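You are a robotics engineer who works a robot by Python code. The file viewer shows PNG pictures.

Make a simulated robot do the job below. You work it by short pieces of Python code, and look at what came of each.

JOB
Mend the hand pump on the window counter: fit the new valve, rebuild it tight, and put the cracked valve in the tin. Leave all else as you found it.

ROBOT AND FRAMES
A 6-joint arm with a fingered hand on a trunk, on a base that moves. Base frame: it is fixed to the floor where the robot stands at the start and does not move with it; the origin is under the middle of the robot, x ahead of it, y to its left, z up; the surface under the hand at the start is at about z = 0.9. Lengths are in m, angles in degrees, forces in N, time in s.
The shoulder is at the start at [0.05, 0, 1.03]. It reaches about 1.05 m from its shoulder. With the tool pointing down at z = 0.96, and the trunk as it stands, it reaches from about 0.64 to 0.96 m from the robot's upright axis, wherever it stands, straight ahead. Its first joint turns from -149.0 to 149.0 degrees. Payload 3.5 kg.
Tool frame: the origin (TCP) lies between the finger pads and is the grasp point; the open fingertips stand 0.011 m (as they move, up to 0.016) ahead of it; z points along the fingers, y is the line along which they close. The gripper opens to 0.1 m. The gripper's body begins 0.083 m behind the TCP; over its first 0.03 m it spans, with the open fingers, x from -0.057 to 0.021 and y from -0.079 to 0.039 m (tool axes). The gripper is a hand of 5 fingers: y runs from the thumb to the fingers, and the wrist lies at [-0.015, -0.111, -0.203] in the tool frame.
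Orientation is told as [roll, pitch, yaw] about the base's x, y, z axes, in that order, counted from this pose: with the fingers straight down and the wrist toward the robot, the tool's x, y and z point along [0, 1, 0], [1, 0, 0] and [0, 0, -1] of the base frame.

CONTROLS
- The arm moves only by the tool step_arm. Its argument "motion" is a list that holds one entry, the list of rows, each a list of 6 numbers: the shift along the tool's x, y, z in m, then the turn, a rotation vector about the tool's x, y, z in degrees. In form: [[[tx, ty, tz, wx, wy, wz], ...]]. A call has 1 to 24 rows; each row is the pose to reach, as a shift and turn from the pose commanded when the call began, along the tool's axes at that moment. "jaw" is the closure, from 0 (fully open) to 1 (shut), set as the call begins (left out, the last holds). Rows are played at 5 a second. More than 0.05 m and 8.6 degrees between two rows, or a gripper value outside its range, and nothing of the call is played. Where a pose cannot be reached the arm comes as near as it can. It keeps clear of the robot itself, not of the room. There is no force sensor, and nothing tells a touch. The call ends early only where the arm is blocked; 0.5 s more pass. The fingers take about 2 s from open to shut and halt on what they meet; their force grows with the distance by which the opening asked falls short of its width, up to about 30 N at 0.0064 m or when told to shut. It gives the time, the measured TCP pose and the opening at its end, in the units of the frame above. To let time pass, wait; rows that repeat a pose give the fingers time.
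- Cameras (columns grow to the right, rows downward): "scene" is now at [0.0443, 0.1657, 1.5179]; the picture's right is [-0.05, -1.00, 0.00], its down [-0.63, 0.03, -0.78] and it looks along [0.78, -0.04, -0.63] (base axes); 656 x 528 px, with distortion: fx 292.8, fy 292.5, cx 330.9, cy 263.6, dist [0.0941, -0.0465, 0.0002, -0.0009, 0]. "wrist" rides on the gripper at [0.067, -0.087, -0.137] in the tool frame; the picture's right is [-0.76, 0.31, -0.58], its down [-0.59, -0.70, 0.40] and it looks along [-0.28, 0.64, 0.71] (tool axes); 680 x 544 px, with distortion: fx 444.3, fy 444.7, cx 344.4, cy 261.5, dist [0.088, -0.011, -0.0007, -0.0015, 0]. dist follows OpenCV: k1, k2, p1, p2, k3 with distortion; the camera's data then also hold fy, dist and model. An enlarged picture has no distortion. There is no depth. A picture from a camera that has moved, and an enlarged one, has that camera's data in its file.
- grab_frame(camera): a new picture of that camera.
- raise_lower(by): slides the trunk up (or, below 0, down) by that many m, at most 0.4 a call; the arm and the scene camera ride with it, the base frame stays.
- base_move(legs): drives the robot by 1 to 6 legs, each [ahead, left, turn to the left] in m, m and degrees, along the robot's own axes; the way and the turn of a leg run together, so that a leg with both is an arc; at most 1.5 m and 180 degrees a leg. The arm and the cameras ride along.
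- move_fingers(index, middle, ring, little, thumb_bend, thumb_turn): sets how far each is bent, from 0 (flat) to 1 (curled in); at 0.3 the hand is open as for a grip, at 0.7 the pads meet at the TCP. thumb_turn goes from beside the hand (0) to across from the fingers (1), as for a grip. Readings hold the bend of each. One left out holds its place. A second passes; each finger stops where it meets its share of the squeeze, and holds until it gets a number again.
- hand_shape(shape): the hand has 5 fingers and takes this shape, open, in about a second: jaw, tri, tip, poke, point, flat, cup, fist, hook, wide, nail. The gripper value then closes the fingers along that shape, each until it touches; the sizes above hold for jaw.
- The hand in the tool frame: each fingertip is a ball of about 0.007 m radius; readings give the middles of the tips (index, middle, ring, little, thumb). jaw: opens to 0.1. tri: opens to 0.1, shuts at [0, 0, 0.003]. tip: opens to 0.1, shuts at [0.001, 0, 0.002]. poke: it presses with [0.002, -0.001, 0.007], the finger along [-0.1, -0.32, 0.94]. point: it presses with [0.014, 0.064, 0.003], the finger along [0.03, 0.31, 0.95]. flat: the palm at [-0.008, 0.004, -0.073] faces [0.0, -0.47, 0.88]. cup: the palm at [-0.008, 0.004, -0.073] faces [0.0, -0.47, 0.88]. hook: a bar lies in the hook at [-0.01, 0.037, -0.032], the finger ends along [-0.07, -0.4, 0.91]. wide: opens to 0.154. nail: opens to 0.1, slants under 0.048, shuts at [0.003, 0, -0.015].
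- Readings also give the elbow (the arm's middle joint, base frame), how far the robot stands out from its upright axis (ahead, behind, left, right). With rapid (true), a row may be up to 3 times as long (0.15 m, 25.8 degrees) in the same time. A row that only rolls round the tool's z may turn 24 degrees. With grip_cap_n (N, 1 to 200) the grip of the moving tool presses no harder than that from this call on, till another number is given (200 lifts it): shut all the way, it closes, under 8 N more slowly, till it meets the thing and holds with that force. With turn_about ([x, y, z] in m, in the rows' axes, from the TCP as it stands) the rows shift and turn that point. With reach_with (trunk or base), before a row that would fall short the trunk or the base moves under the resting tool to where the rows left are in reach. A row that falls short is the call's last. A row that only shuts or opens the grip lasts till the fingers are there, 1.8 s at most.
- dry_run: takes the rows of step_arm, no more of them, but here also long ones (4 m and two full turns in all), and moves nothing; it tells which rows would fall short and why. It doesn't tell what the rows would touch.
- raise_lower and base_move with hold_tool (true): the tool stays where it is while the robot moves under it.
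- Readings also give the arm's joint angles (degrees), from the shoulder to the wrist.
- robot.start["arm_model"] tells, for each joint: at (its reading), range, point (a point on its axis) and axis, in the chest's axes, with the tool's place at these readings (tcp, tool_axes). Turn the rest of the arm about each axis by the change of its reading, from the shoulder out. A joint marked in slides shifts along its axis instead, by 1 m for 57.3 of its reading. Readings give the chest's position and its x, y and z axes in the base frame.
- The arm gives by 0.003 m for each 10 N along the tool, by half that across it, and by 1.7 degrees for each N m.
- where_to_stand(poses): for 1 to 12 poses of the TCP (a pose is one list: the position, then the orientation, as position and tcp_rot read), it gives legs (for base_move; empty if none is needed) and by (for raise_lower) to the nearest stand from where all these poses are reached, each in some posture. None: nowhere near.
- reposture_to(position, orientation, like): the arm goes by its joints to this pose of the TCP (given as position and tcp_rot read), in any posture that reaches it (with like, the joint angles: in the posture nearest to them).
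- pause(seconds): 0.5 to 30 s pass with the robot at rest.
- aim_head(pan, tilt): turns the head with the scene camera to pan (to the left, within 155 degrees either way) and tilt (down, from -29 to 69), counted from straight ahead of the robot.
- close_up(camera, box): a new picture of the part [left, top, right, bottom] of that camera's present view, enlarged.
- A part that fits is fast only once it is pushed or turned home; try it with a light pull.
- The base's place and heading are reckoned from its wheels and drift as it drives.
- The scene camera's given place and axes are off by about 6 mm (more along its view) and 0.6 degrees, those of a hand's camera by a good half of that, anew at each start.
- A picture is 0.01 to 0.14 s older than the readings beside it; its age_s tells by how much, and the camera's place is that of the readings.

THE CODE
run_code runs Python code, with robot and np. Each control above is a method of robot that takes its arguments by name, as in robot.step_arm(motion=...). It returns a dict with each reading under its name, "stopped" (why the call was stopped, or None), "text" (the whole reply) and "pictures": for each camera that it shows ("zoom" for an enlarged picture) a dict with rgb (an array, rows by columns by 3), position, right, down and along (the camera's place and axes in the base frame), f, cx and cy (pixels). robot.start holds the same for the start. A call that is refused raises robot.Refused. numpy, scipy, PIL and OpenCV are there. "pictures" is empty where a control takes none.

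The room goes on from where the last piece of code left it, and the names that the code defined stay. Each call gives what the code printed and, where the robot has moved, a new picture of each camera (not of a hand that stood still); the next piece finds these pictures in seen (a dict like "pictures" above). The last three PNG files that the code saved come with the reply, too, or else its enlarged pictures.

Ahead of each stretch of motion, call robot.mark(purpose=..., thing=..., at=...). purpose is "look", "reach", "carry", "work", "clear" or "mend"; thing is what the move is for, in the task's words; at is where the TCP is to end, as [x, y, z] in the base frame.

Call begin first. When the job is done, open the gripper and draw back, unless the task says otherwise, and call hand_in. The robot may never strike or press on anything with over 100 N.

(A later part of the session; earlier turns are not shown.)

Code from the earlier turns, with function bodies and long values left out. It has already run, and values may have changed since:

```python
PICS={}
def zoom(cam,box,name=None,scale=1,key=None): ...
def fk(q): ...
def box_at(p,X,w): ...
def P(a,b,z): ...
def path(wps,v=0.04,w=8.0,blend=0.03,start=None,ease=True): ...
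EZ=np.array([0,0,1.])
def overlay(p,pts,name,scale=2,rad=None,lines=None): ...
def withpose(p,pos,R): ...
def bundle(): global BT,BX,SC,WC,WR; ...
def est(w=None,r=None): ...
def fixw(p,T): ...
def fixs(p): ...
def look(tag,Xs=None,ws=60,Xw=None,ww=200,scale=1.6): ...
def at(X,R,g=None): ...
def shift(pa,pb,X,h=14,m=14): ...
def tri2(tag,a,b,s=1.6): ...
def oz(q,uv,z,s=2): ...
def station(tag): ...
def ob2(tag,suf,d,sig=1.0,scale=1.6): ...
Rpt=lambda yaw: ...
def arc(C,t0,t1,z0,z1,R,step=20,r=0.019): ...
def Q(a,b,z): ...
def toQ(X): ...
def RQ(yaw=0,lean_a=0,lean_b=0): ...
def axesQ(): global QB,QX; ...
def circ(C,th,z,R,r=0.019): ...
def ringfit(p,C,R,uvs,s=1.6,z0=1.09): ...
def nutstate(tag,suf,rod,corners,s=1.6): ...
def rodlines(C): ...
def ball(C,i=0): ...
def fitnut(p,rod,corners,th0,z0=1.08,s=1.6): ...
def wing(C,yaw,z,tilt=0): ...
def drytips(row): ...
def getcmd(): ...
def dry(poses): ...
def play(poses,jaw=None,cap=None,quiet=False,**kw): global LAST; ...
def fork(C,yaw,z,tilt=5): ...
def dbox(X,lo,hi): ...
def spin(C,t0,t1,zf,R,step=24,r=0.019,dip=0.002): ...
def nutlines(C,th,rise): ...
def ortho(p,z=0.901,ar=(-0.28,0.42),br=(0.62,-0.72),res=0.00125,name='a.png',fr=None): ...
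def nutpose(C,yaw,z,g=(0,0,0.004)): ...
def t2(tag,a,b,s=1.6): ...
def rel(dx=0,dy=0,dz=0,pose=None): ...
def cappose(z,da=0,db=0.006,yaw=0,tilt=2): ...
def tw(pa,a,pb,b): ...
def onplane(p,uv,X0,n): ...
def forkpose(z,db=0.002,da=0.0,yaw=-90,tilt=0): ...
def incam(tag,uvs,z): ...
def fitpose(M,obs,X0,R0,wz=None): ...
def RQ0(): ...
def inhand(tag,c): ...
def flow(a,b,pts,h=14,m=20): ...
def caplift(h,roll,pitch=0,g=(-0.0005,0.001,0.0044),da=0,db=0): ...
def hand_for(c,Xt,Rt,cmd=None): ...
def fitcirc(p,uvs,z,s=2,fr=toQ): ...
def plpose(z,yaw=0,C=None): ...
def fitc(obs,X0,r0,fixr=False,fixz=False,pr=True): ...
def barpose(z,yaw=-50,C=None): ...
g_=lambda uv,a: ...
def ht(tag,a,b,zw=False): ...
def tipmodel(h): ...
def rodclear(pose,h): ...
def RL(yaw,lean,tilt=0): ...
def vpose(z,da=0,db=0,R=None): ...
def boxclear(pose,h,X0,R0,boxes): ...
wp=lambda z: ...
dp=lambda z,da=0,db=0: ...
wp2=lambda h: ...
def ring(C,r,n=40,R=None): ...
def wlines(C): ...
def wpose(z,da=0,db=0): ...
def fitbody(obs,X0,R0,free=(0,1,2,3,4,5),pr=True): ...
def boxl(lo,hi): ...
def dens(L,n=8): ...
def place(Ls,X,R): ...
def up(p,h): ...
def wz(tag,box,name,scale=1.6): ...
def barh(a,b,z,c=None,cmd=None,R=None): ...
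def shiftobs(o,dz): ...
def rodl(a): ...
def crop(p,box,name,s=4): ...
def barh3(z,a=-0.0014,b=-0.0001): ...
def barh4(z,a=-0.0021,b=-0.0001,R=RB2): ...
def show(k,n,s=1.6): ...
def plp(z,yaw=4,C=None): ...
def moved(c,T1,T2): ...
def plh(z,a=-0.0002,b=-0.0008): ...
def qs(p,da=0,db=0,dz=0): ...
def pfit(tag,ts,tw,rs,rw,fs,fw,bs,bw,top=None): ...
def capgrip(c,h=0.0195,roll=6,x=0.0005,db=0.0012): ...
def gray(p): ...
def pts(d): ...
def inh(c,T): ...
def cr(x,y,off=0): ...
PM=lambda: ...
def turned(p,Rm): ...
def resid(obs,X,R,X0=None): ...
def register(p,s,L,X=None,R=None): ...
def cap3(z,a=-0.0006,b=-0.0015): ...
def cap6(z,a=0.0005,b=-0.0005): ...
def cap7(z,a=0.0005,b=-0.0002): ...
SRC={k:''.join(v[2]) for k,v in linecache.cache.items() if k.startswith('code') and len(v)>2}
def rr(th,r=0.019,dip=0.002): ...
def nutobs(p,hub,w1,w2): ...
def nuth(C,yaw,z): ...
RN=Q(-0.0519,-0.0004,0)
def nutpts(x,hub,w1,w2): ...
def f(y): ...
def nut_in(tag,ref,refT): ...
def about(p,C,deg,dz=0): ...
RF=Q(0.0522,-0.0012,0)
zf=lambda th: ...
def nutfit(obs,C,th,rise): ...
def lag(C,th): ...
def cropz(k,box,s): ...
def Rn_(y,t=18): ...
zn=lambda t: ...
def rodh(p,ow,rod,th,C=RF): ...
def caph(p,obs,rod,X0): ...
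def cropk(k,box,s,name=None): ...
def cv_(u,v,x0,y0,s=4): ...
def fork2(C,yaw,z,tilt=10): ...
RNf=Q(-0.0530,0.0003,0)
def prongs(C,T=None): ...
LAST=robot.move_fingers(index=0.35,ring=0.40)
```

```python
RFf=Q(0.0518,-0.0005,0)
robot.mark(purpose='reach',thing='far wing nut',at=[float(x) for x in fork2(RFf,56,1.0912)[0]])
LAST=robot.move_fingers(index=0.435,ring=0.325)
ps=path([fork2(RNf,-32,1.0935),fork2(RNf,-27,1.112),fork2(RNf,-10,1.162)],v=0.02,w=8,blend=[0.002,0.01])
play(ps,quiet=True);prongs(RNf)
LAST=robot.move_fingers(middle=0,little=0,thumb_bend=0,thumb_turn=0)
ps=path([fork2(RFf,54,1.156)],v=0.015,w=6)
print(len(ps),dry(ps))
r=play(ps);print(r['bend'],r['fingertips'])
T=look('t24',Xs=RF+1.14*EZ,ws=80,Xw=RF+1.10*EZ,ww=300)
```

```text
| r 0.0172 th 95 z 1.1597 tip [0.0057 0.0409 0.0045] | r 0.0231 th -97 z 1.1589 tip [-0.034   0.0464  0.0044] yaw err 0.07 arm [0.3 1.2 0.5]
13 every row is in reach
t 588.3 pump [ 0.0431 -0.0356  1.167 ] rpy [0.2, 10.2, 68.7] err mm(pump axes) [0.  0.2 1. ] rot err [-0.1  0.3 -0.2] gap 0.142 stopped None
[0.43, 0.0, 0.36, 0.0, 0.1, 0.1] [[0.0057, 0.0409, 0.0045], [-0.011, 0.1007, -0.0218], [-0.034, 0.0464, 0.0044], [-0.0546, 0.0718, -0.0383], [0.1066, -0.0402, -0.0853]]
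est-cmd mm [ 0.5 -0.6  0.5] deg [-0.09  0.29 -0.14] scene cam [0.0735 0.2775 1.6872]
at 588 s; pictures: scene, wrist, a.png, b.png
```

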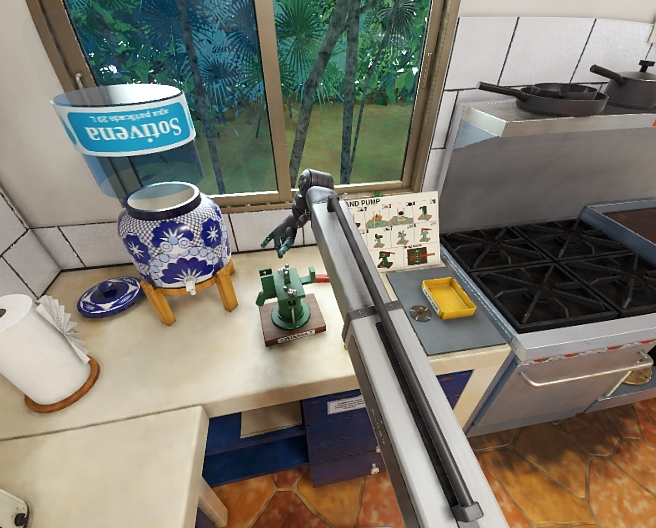

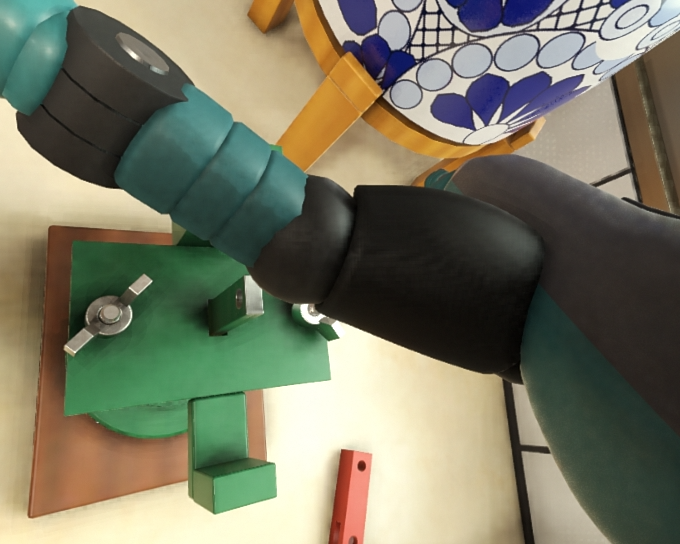

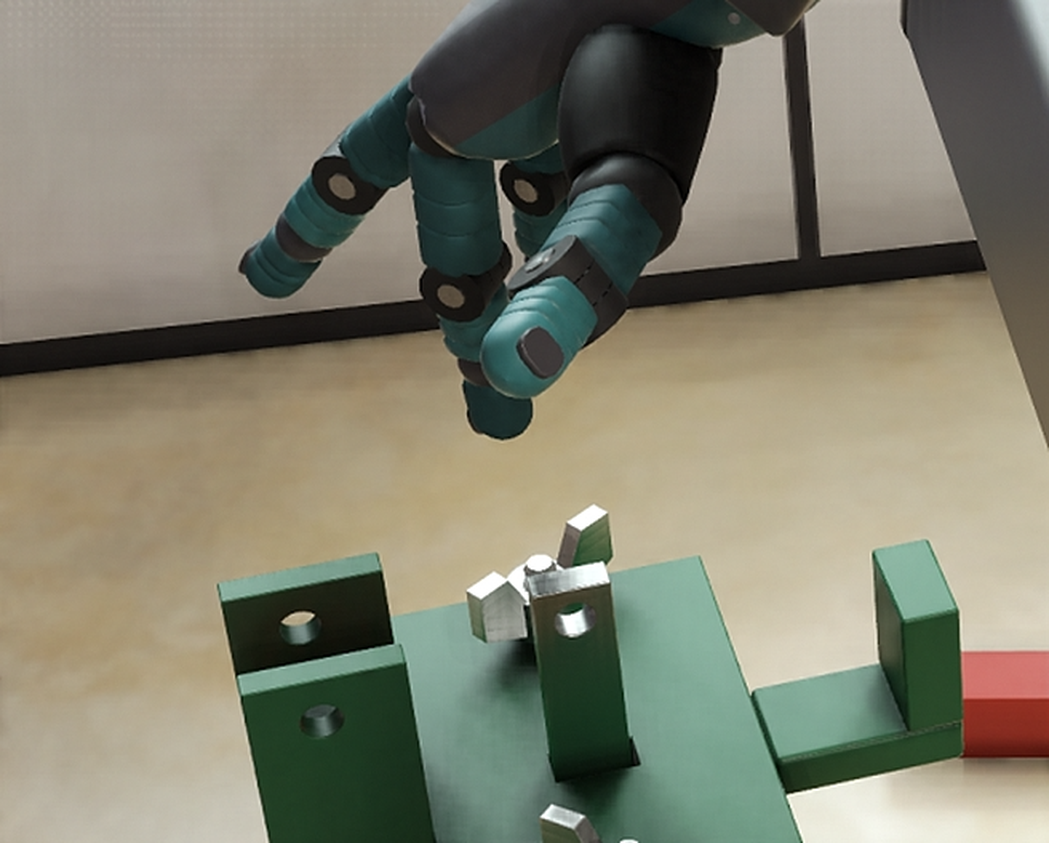

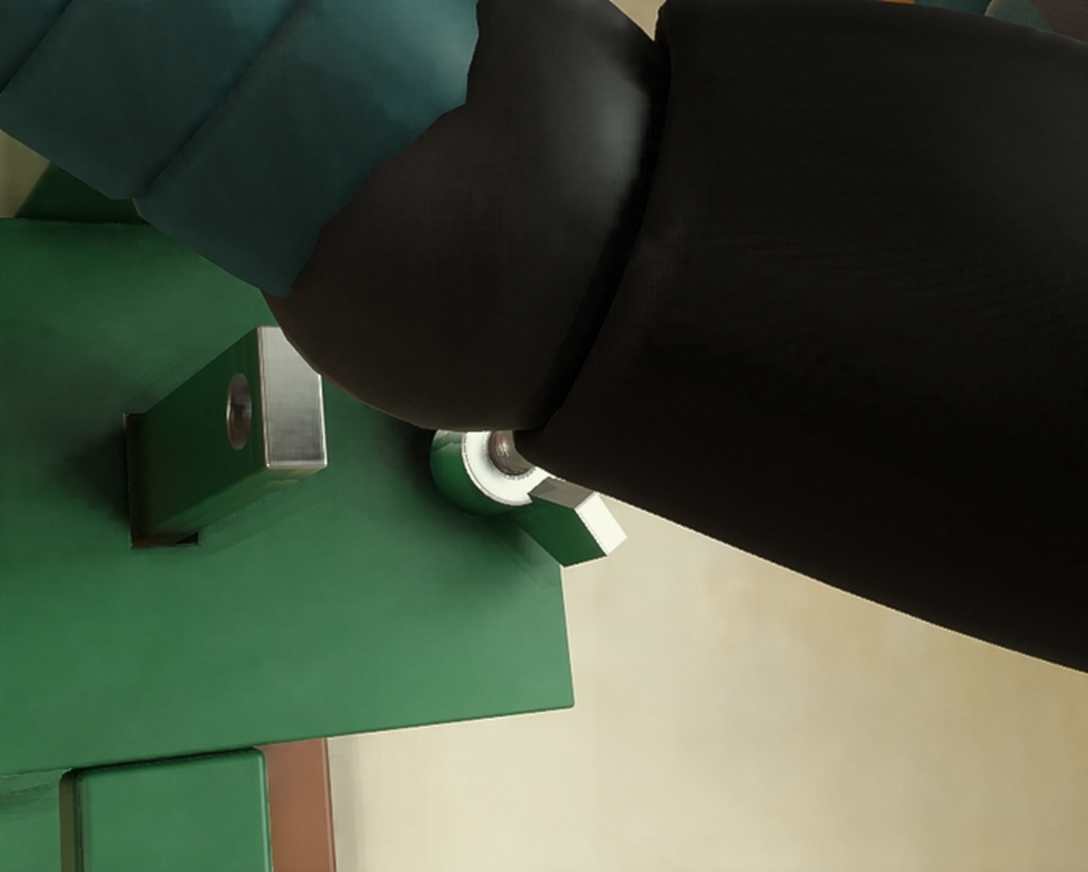

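```python
LAST=robot.move_fingers(ring=0.325);print(LAST['bend'],LAST['fingertips'])
r=play(path([fork2(RFf,55,1.112)],v=0.012),quiet=True);prongs(RFf)
T=look('t25',Xs=RF+1.11*EZ,ws=50,Xw=RF+1.10*EZ,ww=300)
```

```text
[0.43, 0.0, 0.26, 0.0, 0.12, 0.05] [[0.0057, 0.0409, 0.0045], [-0.011, 0.1007, -0.0218], [-0.0279, 0.0622, -0.0004], [-0.0546, 0.0718, -0.0383], [0.1081, -0.04, -0.0865]]
 | r 0.0169 th 165 z 1.1110 tip [0.0057 0.0409 0.0045] | r 0.0239 th 7 z 1.1119 tip [-0.0279  0.0622 -0.0004] yaw err -0.27 arm [-0.2 -0.3 -0.7]
est-cmd mm [ 0.  -0.1  0.4] deg [-0.19  0.27 -0.23] scene cam [0.0735 0.2776 1.6872]
at 591 s; pictures: scene, wrist, a.png, b.png
```

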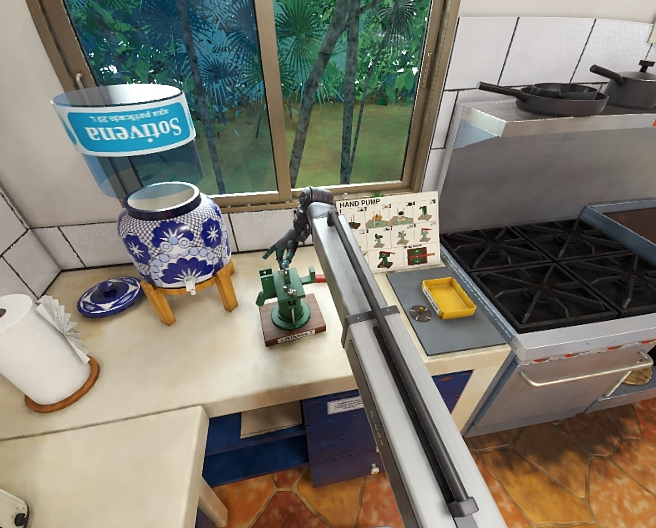

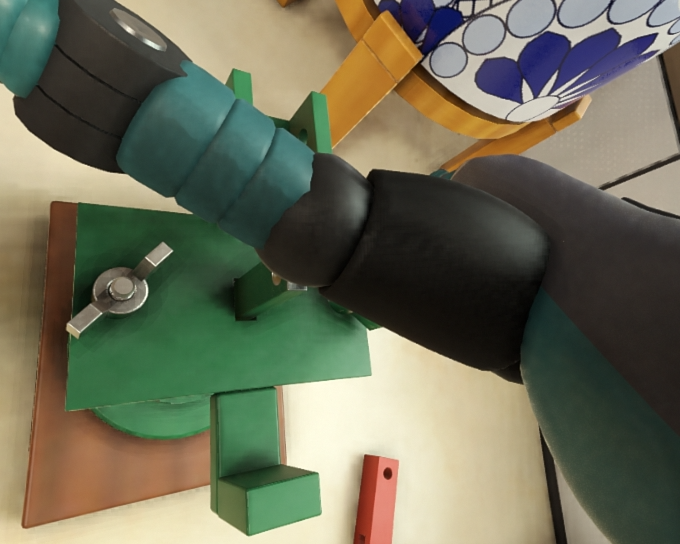

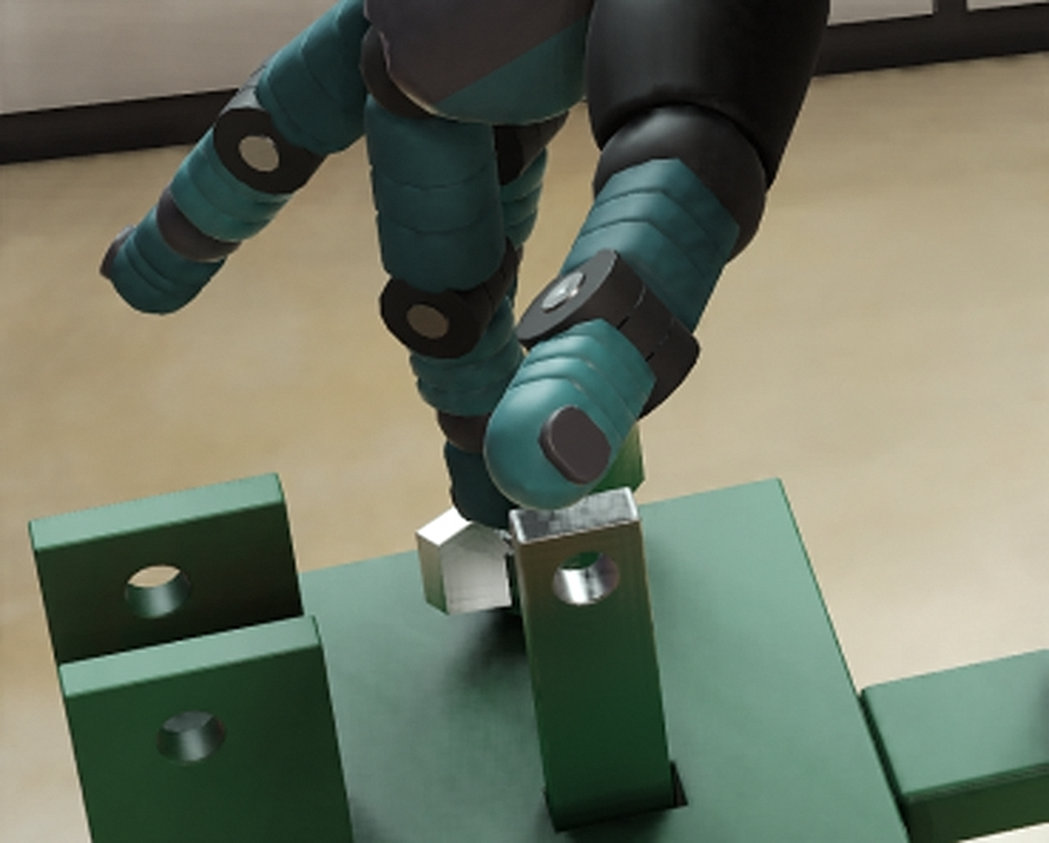

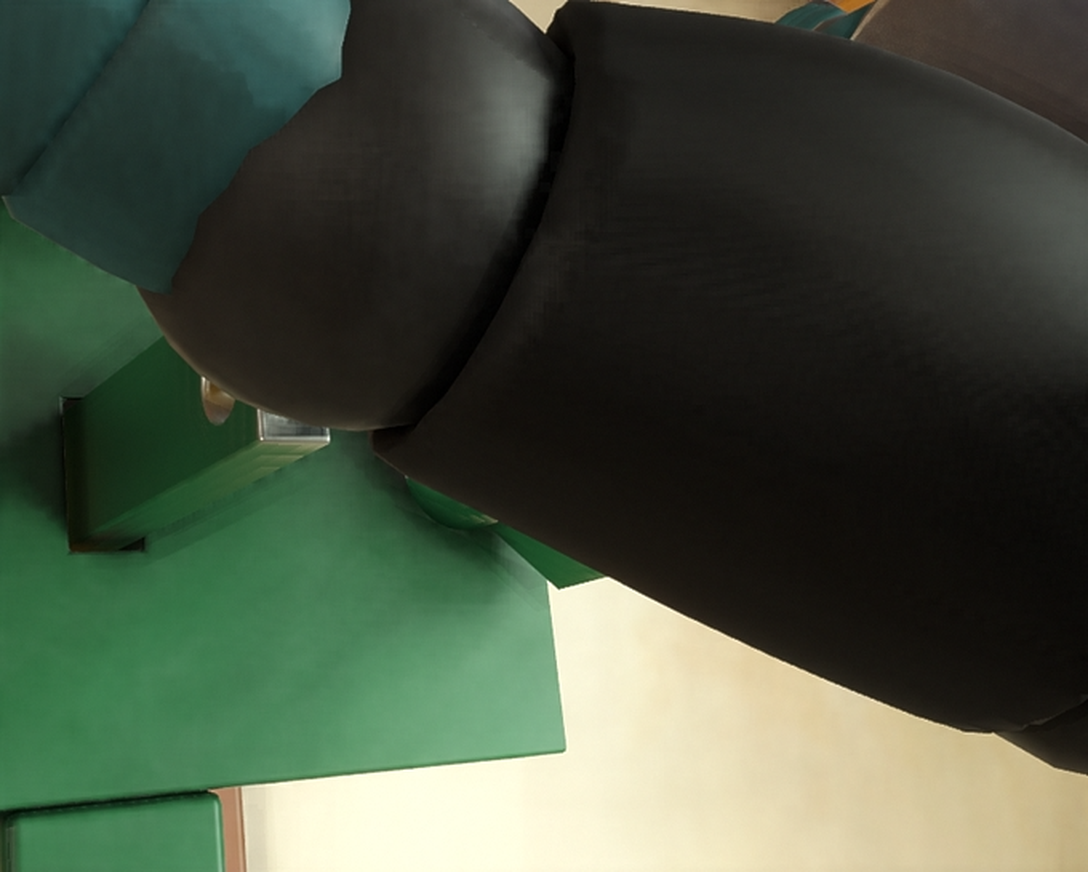

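```python
LAST=robot.move_fingers(index=0.42,ring=0.36);print(LAST['bend'],LAST['fingertips']);prongs(RFf)
```

```text
[0.42, 0.0, 0.24, 0.0, 0.12, 0.05] [[0.0057, 0.0418, 0.004], [-0.011, 0.1007, -0.0218], [-0.0288, 0.0646, -0.0029], [-0.0546, 0.0718, -0.0383], [0.1081, -0.04, -0.0865]]
 | r 0.0167 th 162 z 1.1116 tip [0.0057 0.0418 0.004 ] | r 0.0264 th 10 z 1.1143 tip [-0.0288  0.0646 -0.0029] yaw err -0.27 arm [-0.1 -0.5 -1. ]
at 592 s; pictures: scene, wrist
```

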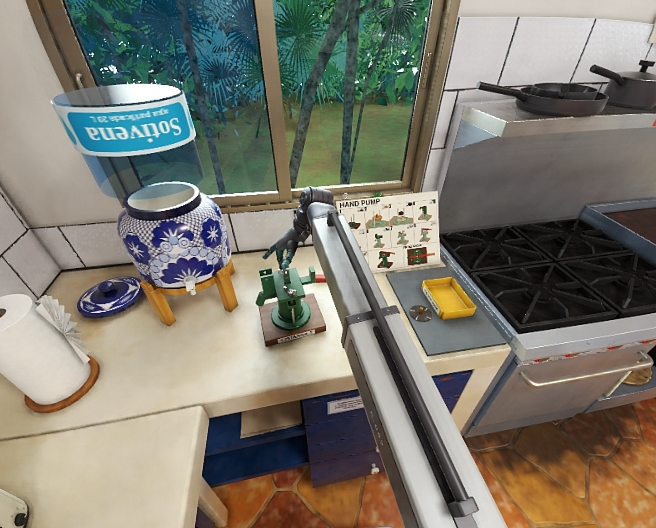

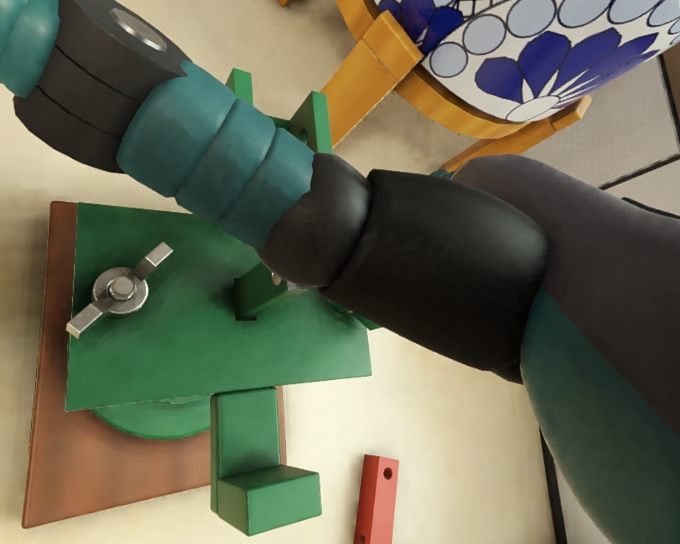

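```python
print(LAST['text'][:900])
LAST=robot.move_fingers(ring=0.38);print(LAST['clock'],LAST['bend'],LAST['fingertips']);prongs(RFf)
```

```text
clock: 591.6
position: [0.7763, 0.3503, 1.123]
tcp_rot: [0.1, 10.3, 69.6]
finger_gap: 0.1433
shape: fingers
bend: [0.42, 0.0, 0.24, 0.0, 0.12, 0.05]
fingertips: [[0.0057, 0.0418, 0.004], [-0.011, 0.1007, -0.0218], [-0.0288, 0.0646, -0.0029], [-0.0546, 0.0718, -0.0383], [0.1081, -0.04, -0.0865]]
joint angles: [-13.5, 101.4, 0.0, 13.8, 22.0, -86.1, -54.5]
elbow: [0.6711, 0.2537, 1.3229]
trunk travel left (down, up): [-0.695, 0.015]
robot x, y, heading: [0.0292, 0.1085, -0.1]
stands out: [0.835, 0.336, 0.345, 0.31]
chest position: [0.0273, 0.1119, 1.1988]
chest axes: [[1.0, 0.001, 0.0004], [-0.001, 1.0, -0.0011], [-0.0004, 0.0011, 1.0]]
head pan, tilt: [-2.9, 38.8]
592.5 [0.42, 0.0, 0.24, 0.0, 0.12, 0.05] [[0.0057, 0.0418, 0.004], [-0.011, 0.1007, -0.0218], [-0.0288, 0.0646, -0.0029], [-0.0546, 0.0718, -0.0383], [0.1081, -0.04, -0.0865]]
 | r 0.0167 th 162 z 1.1116 tip [0.0057 0.0418 0.004 ] | r 0.0264 th 10 z 1.1143 tip [-0.0288  0.0646 -0.0029] yaw err -0.27 arm [-0.1 -0.5 -1. ]
at 593 s; pictures: scene, wrist
```

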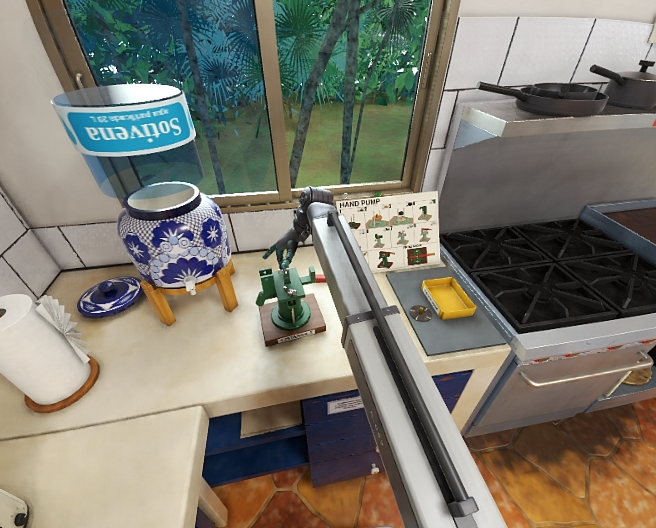

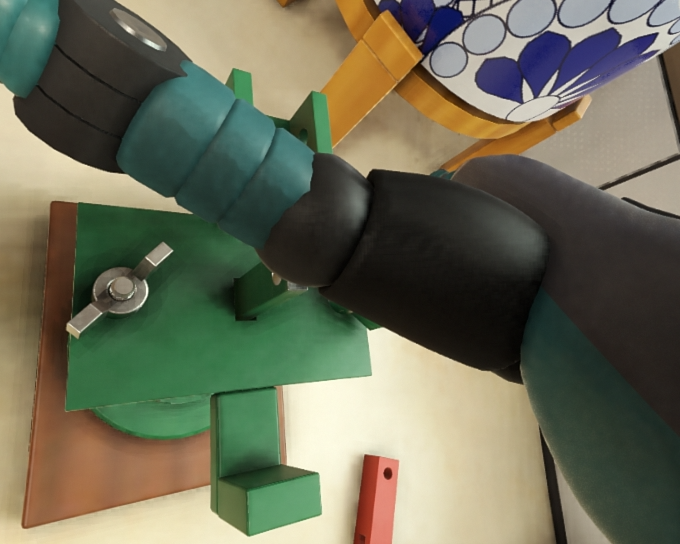

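```python
LAST=robot.move_fingers(index=0.38,ring=0.30,thumb_bend=0.14,thumb_turn=0.05);print(LAST['clock'],LAST['bend'],LAST['fingertips']);prongs(RFf)
```

```text
593.4 [0.38, 0.0, 0.29, 0.0, 0.27, 0.12] [[0.0052, 0.0468, 0.0029], [-0.011, 0.1007, -0.0218], [-0.0286, 0.0579, 0.0005], [-0.0546, 0.0718, -0.0383], [0.1064, -0.0372, -0.074]]
 | r 0.0155 th 144 z 1.1118 tip [0.0052 0.0468 0.0029] | r 0.0217 th -3 z 1.1121 tip [-0.0286  0.0579  0.0005] yaw err -0.27 arm [-0.1 -0.5 -1. ]
at 593 s; pictures: scene, wrist
```

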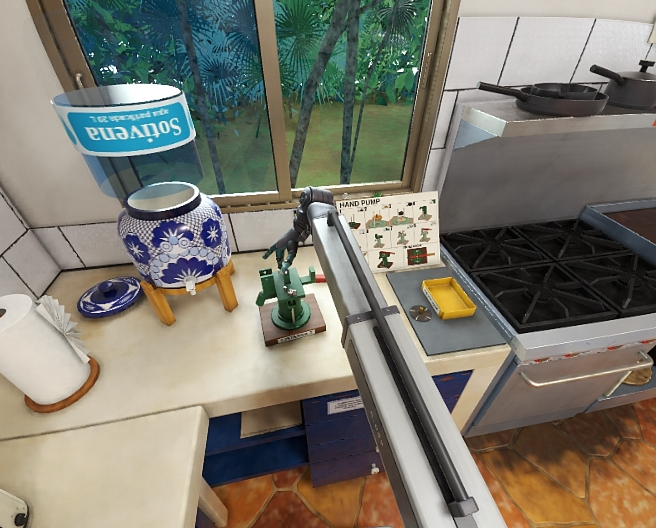

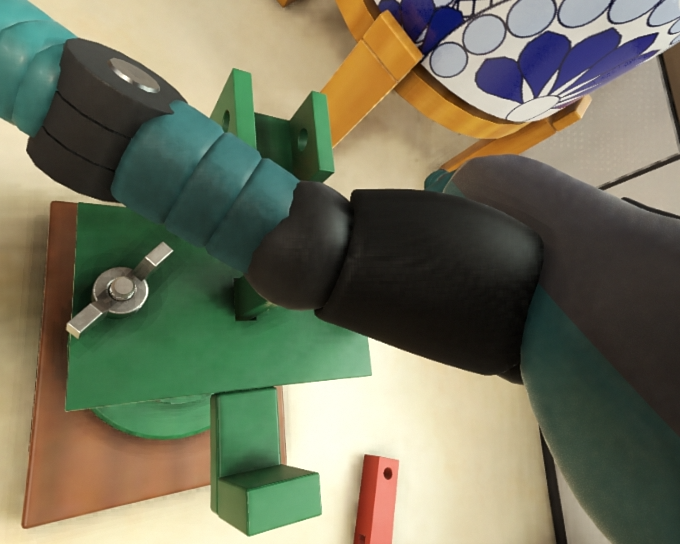

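```python
FK2=np.array([-0.0117,0.0523,0.0017])
RFf=Q(0.0519,-0.0006,0)
print(dry([fork2(RFf,y,1.0912) for y in np.arange(55,-80,-6)]))
ps=path([fork2(RFf,55,1.109),fork2(RFf,55,1.0912)],v=0.006,w=3,blend=0.002)
play(ps,quiet=True);prongs(RFf)
robot.mark(purpose='work',thing='far wing nut',at=[float(x) for x in fork2(RFf,-40,1.0912)[0]])
yaw=55
for ys in ((50,44,38,32),(26,20,14),(8,2,-4),(-10,-16,-22)):
    play([fork2(RFf,y,1.0912) for y in ys],quiet=True);prongs(RFf);yaw=ys[-1]
    t=LAST['fingertips']
    if t[2][1]-t[0][1]>0.025: break
T=look('t26',Xs=RF+1.11*EZ,ws=70,Xw=RF+1.10*EZ,ww=300)
```

```text
every row is in reach
 | r 0.0180 th 158 z 1.0908 tip [0.0052 0.0468 0.0029] | r 0.0178 th -12 z 1.0911 tip [-0.0286  0.0579  0.0005] yaw err -0.27 arm [ 0.8  1.5 -0.3]
 | r 0.0204 th 150 z 1.0923 tip [0.0053 0.0423 0.0024] | r 0.0164 th -28 z 1.0924 tip [-0.0269  0.0599 -0.0008] yaw err -0.15 arm [ 1.1  0.3 -0.1]
 | r 0.0233 th 138 z 1.0895 tip [0.0062 0.0403 0.0041] | r 0.0165 th -43 z 1.0911 tip [-0.0269  0.0618 -0.0012] yaw err -0.02 arm [ 1.4 -0.6  1.5]
 | r 0.0214 th 114 z 1.0912 tip [0.0062 0.043  0.0029] | r 0.0165 th -71 z 1.0917 tip [-0.0279  0.0591 -0.0004] yaw err 0.28 arm [ 0.8 -0.6  0.6]
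 | r 0.0214 th 100 z 1.0920 tip [0.0046 0.044  0.0029] | r 0.0174 th -78 z 1.0938 tip [-0.0282  0.0641 -0.0024] yaw err 0.37 arm [ 1.6 -2.9  0.1]
est-cmd mm [-2.3  1.2  0.3] deg [-0.1  -0.07  0.44] scene cam [0.0721 0.2782 1.6871]
at 600 s; pictures: scene, wrist, a.png, b.png
```

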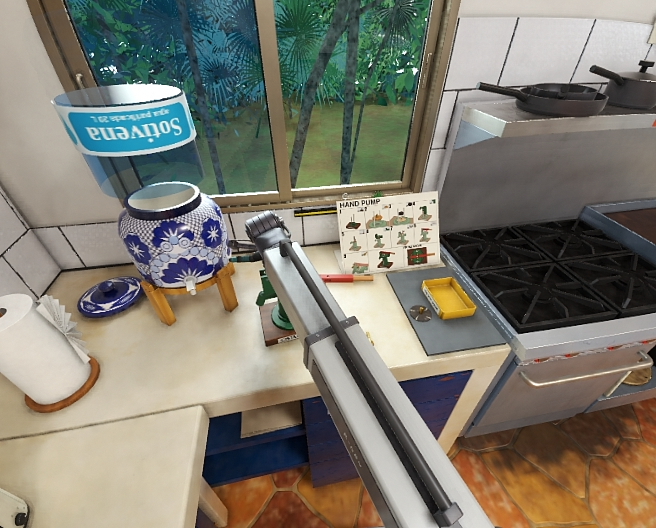

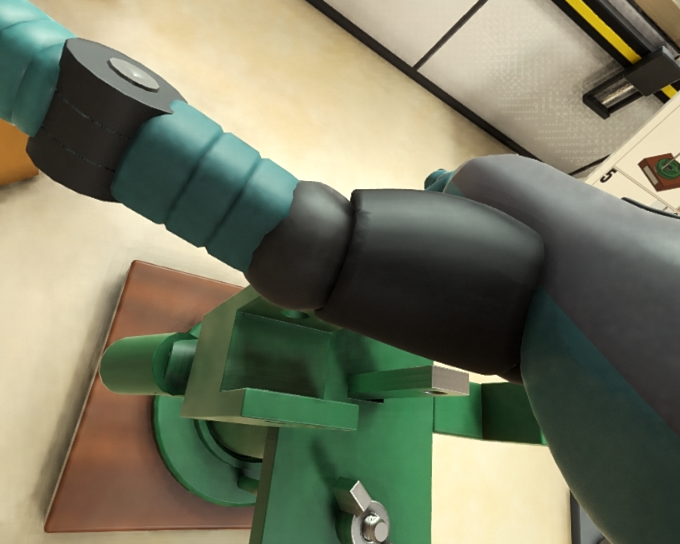

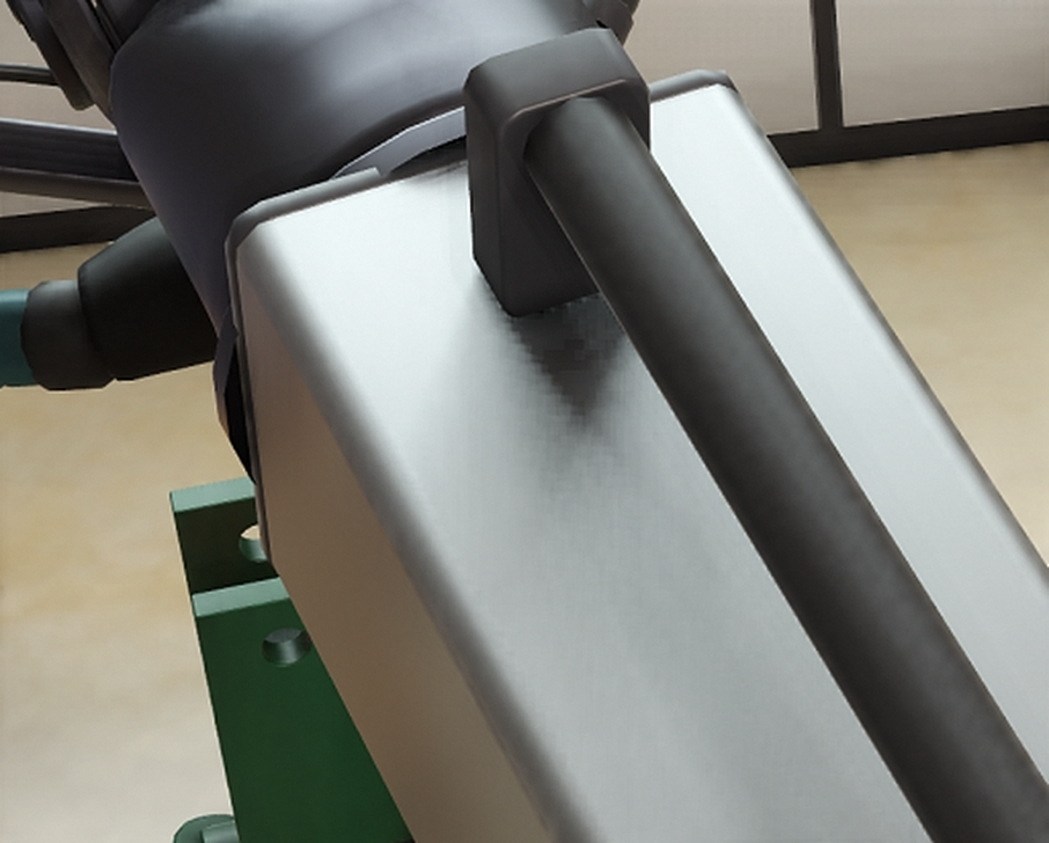

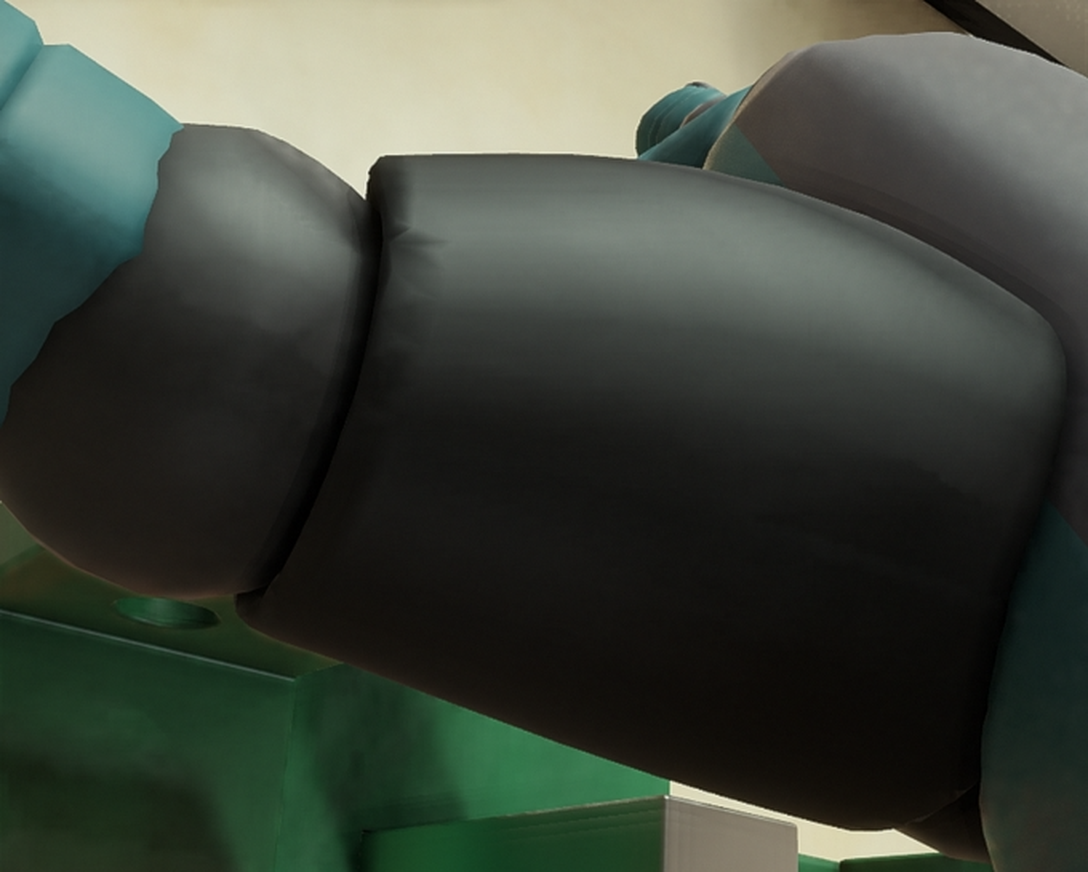

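```python
FK2=np.array([-0.0105,0.0523,0.0017])
for ys in ((-28,-34),(-40,-46),(-52,-58),(-64,-70)):
    play([fork2(RFf,y,1.0910) for y in ys],quiet=True);prongs(RFf);yaw=ys[-1]
    t=LAST['fingertips']
    if t[2][1]-t[0][1]>0.028: break
T=look('t27',Xs=Q(0.1,0.15,1.2),ws=120)
print(yaw)
```

```text
| r 0.0223 th 104 z 1.0909 tip [0.0044 0.04   0.0041] | r 0.0180 th -83 z 1.0945 tip [-0.0241  0.0673 -0.0043] yaw err 0.05 arm [ 0.  -3.9  0.6]
 | r 0.0245 th 94 z 1.0916 tip [0.0055 0.038  0.0034] | r 0.0205 th -86 z 1.0954 tip [-0.0233  0.0715 -0.0063] yaw err -0.07 arm [-0.3 -4.4  1.1]
est-cmd mm [-4.   2.1  0.8] deg [-0.05 -0.19 -0.04] scene cam [0.0714 0.2783 1.6871]
-46
at 602 s; pictures: scene, wrist, a.png
```

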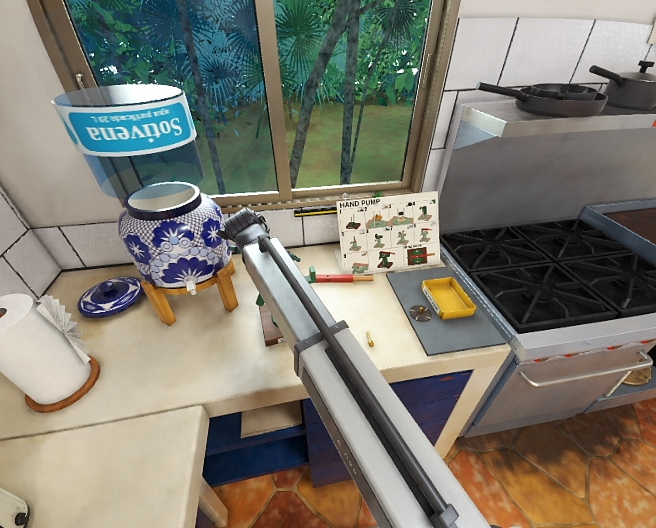

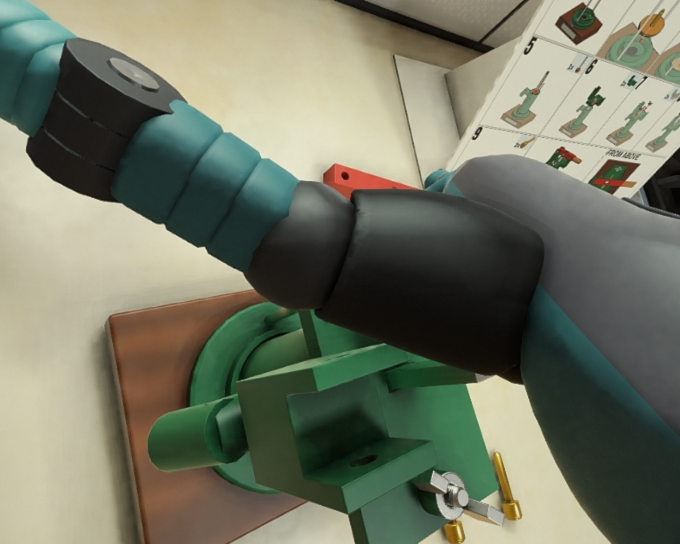

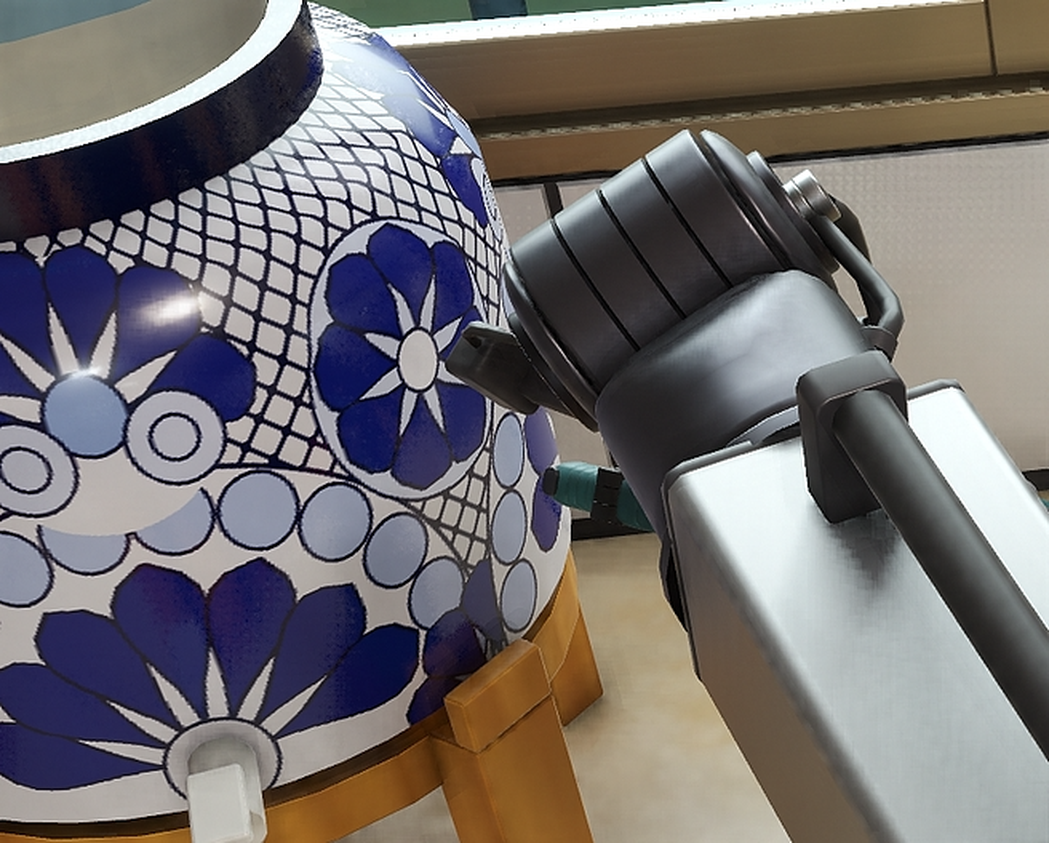

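```python
s=PICS['t27_s']
PICS['lev2']=fixs(zoom('scene',box_at(s,P(0.19,-0.25,0.92),66),'a.png',1.6))
PICS['card2']=fixs(zoom('scene',box_at(s,P(0.19,-0.33,0.98),130),'b.png',1.6))
show('lever_sz','c.png')
for k,v in SRC.items():
    if 'lever' in v and ('play(' in v or 'hand_shape' in v): print('#####',k);print(v[:1200])
```

```text
##### code32

q=PICS['r2_top']
for n,uv,z in [('end',(1263,418),1.125),('hole2',(480,552),1.124),('hole1',(205,612),1.124),('levTFR',(922,459),1.136),('levTBR',(906,393),1.136),('levTBL',(143,490),1.136),('slotBL',(413,475),1.136),('slotBR',(527,461),1.136),('slotFL',(415,503),1.136),('slotFR',(529,489),1.136)]: print(n,oz(q,uv,z))
play(path([at(lay2+0.05*EZ,Rlay)],v=0.03),quiet=True)
Rlev=RP(0.7,0)
gl=P(-0.0012,-0.040,1.131)
robot.mark(purpose='reach',thing='lever',at=[float(x) for x in gl])
LAST=robot.hand_shape(shape='tri');print(LAST['fingertips'],LAST['bend'])
wp=[(P(-0.09,-0.23,1.15),RP(45,8)),(gl+0.065*EZ,Rlev),(gl+0.03*EZ,Rlev)]
chk(wp)
play(path(wp,v=0.04,blend=[0.06,0.02]),jaw=0.52)
print(LAST['fingertips'],LAST['bend'])
T=look('gl',gl+0.03*EY,80,gl+0.03*EY-0.01*EZ,420)

##### code35

layL=P(0.13,-0.24,0.901+0.017)
robot.mark(purpose='carry',thing='lever',at=[float(x) for x in layL])
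play(path([(gl+0.04*EZ,Rlev)],v=0.009))
print(LAST['fingertips'],LAST['bend'])
T=look('glu',gl+0.04*EY+0.01*EZ,80,gl+0.05*EY+0.02*EZ,460)
at 602 s; pictures: a.png, b.png, c.png
```

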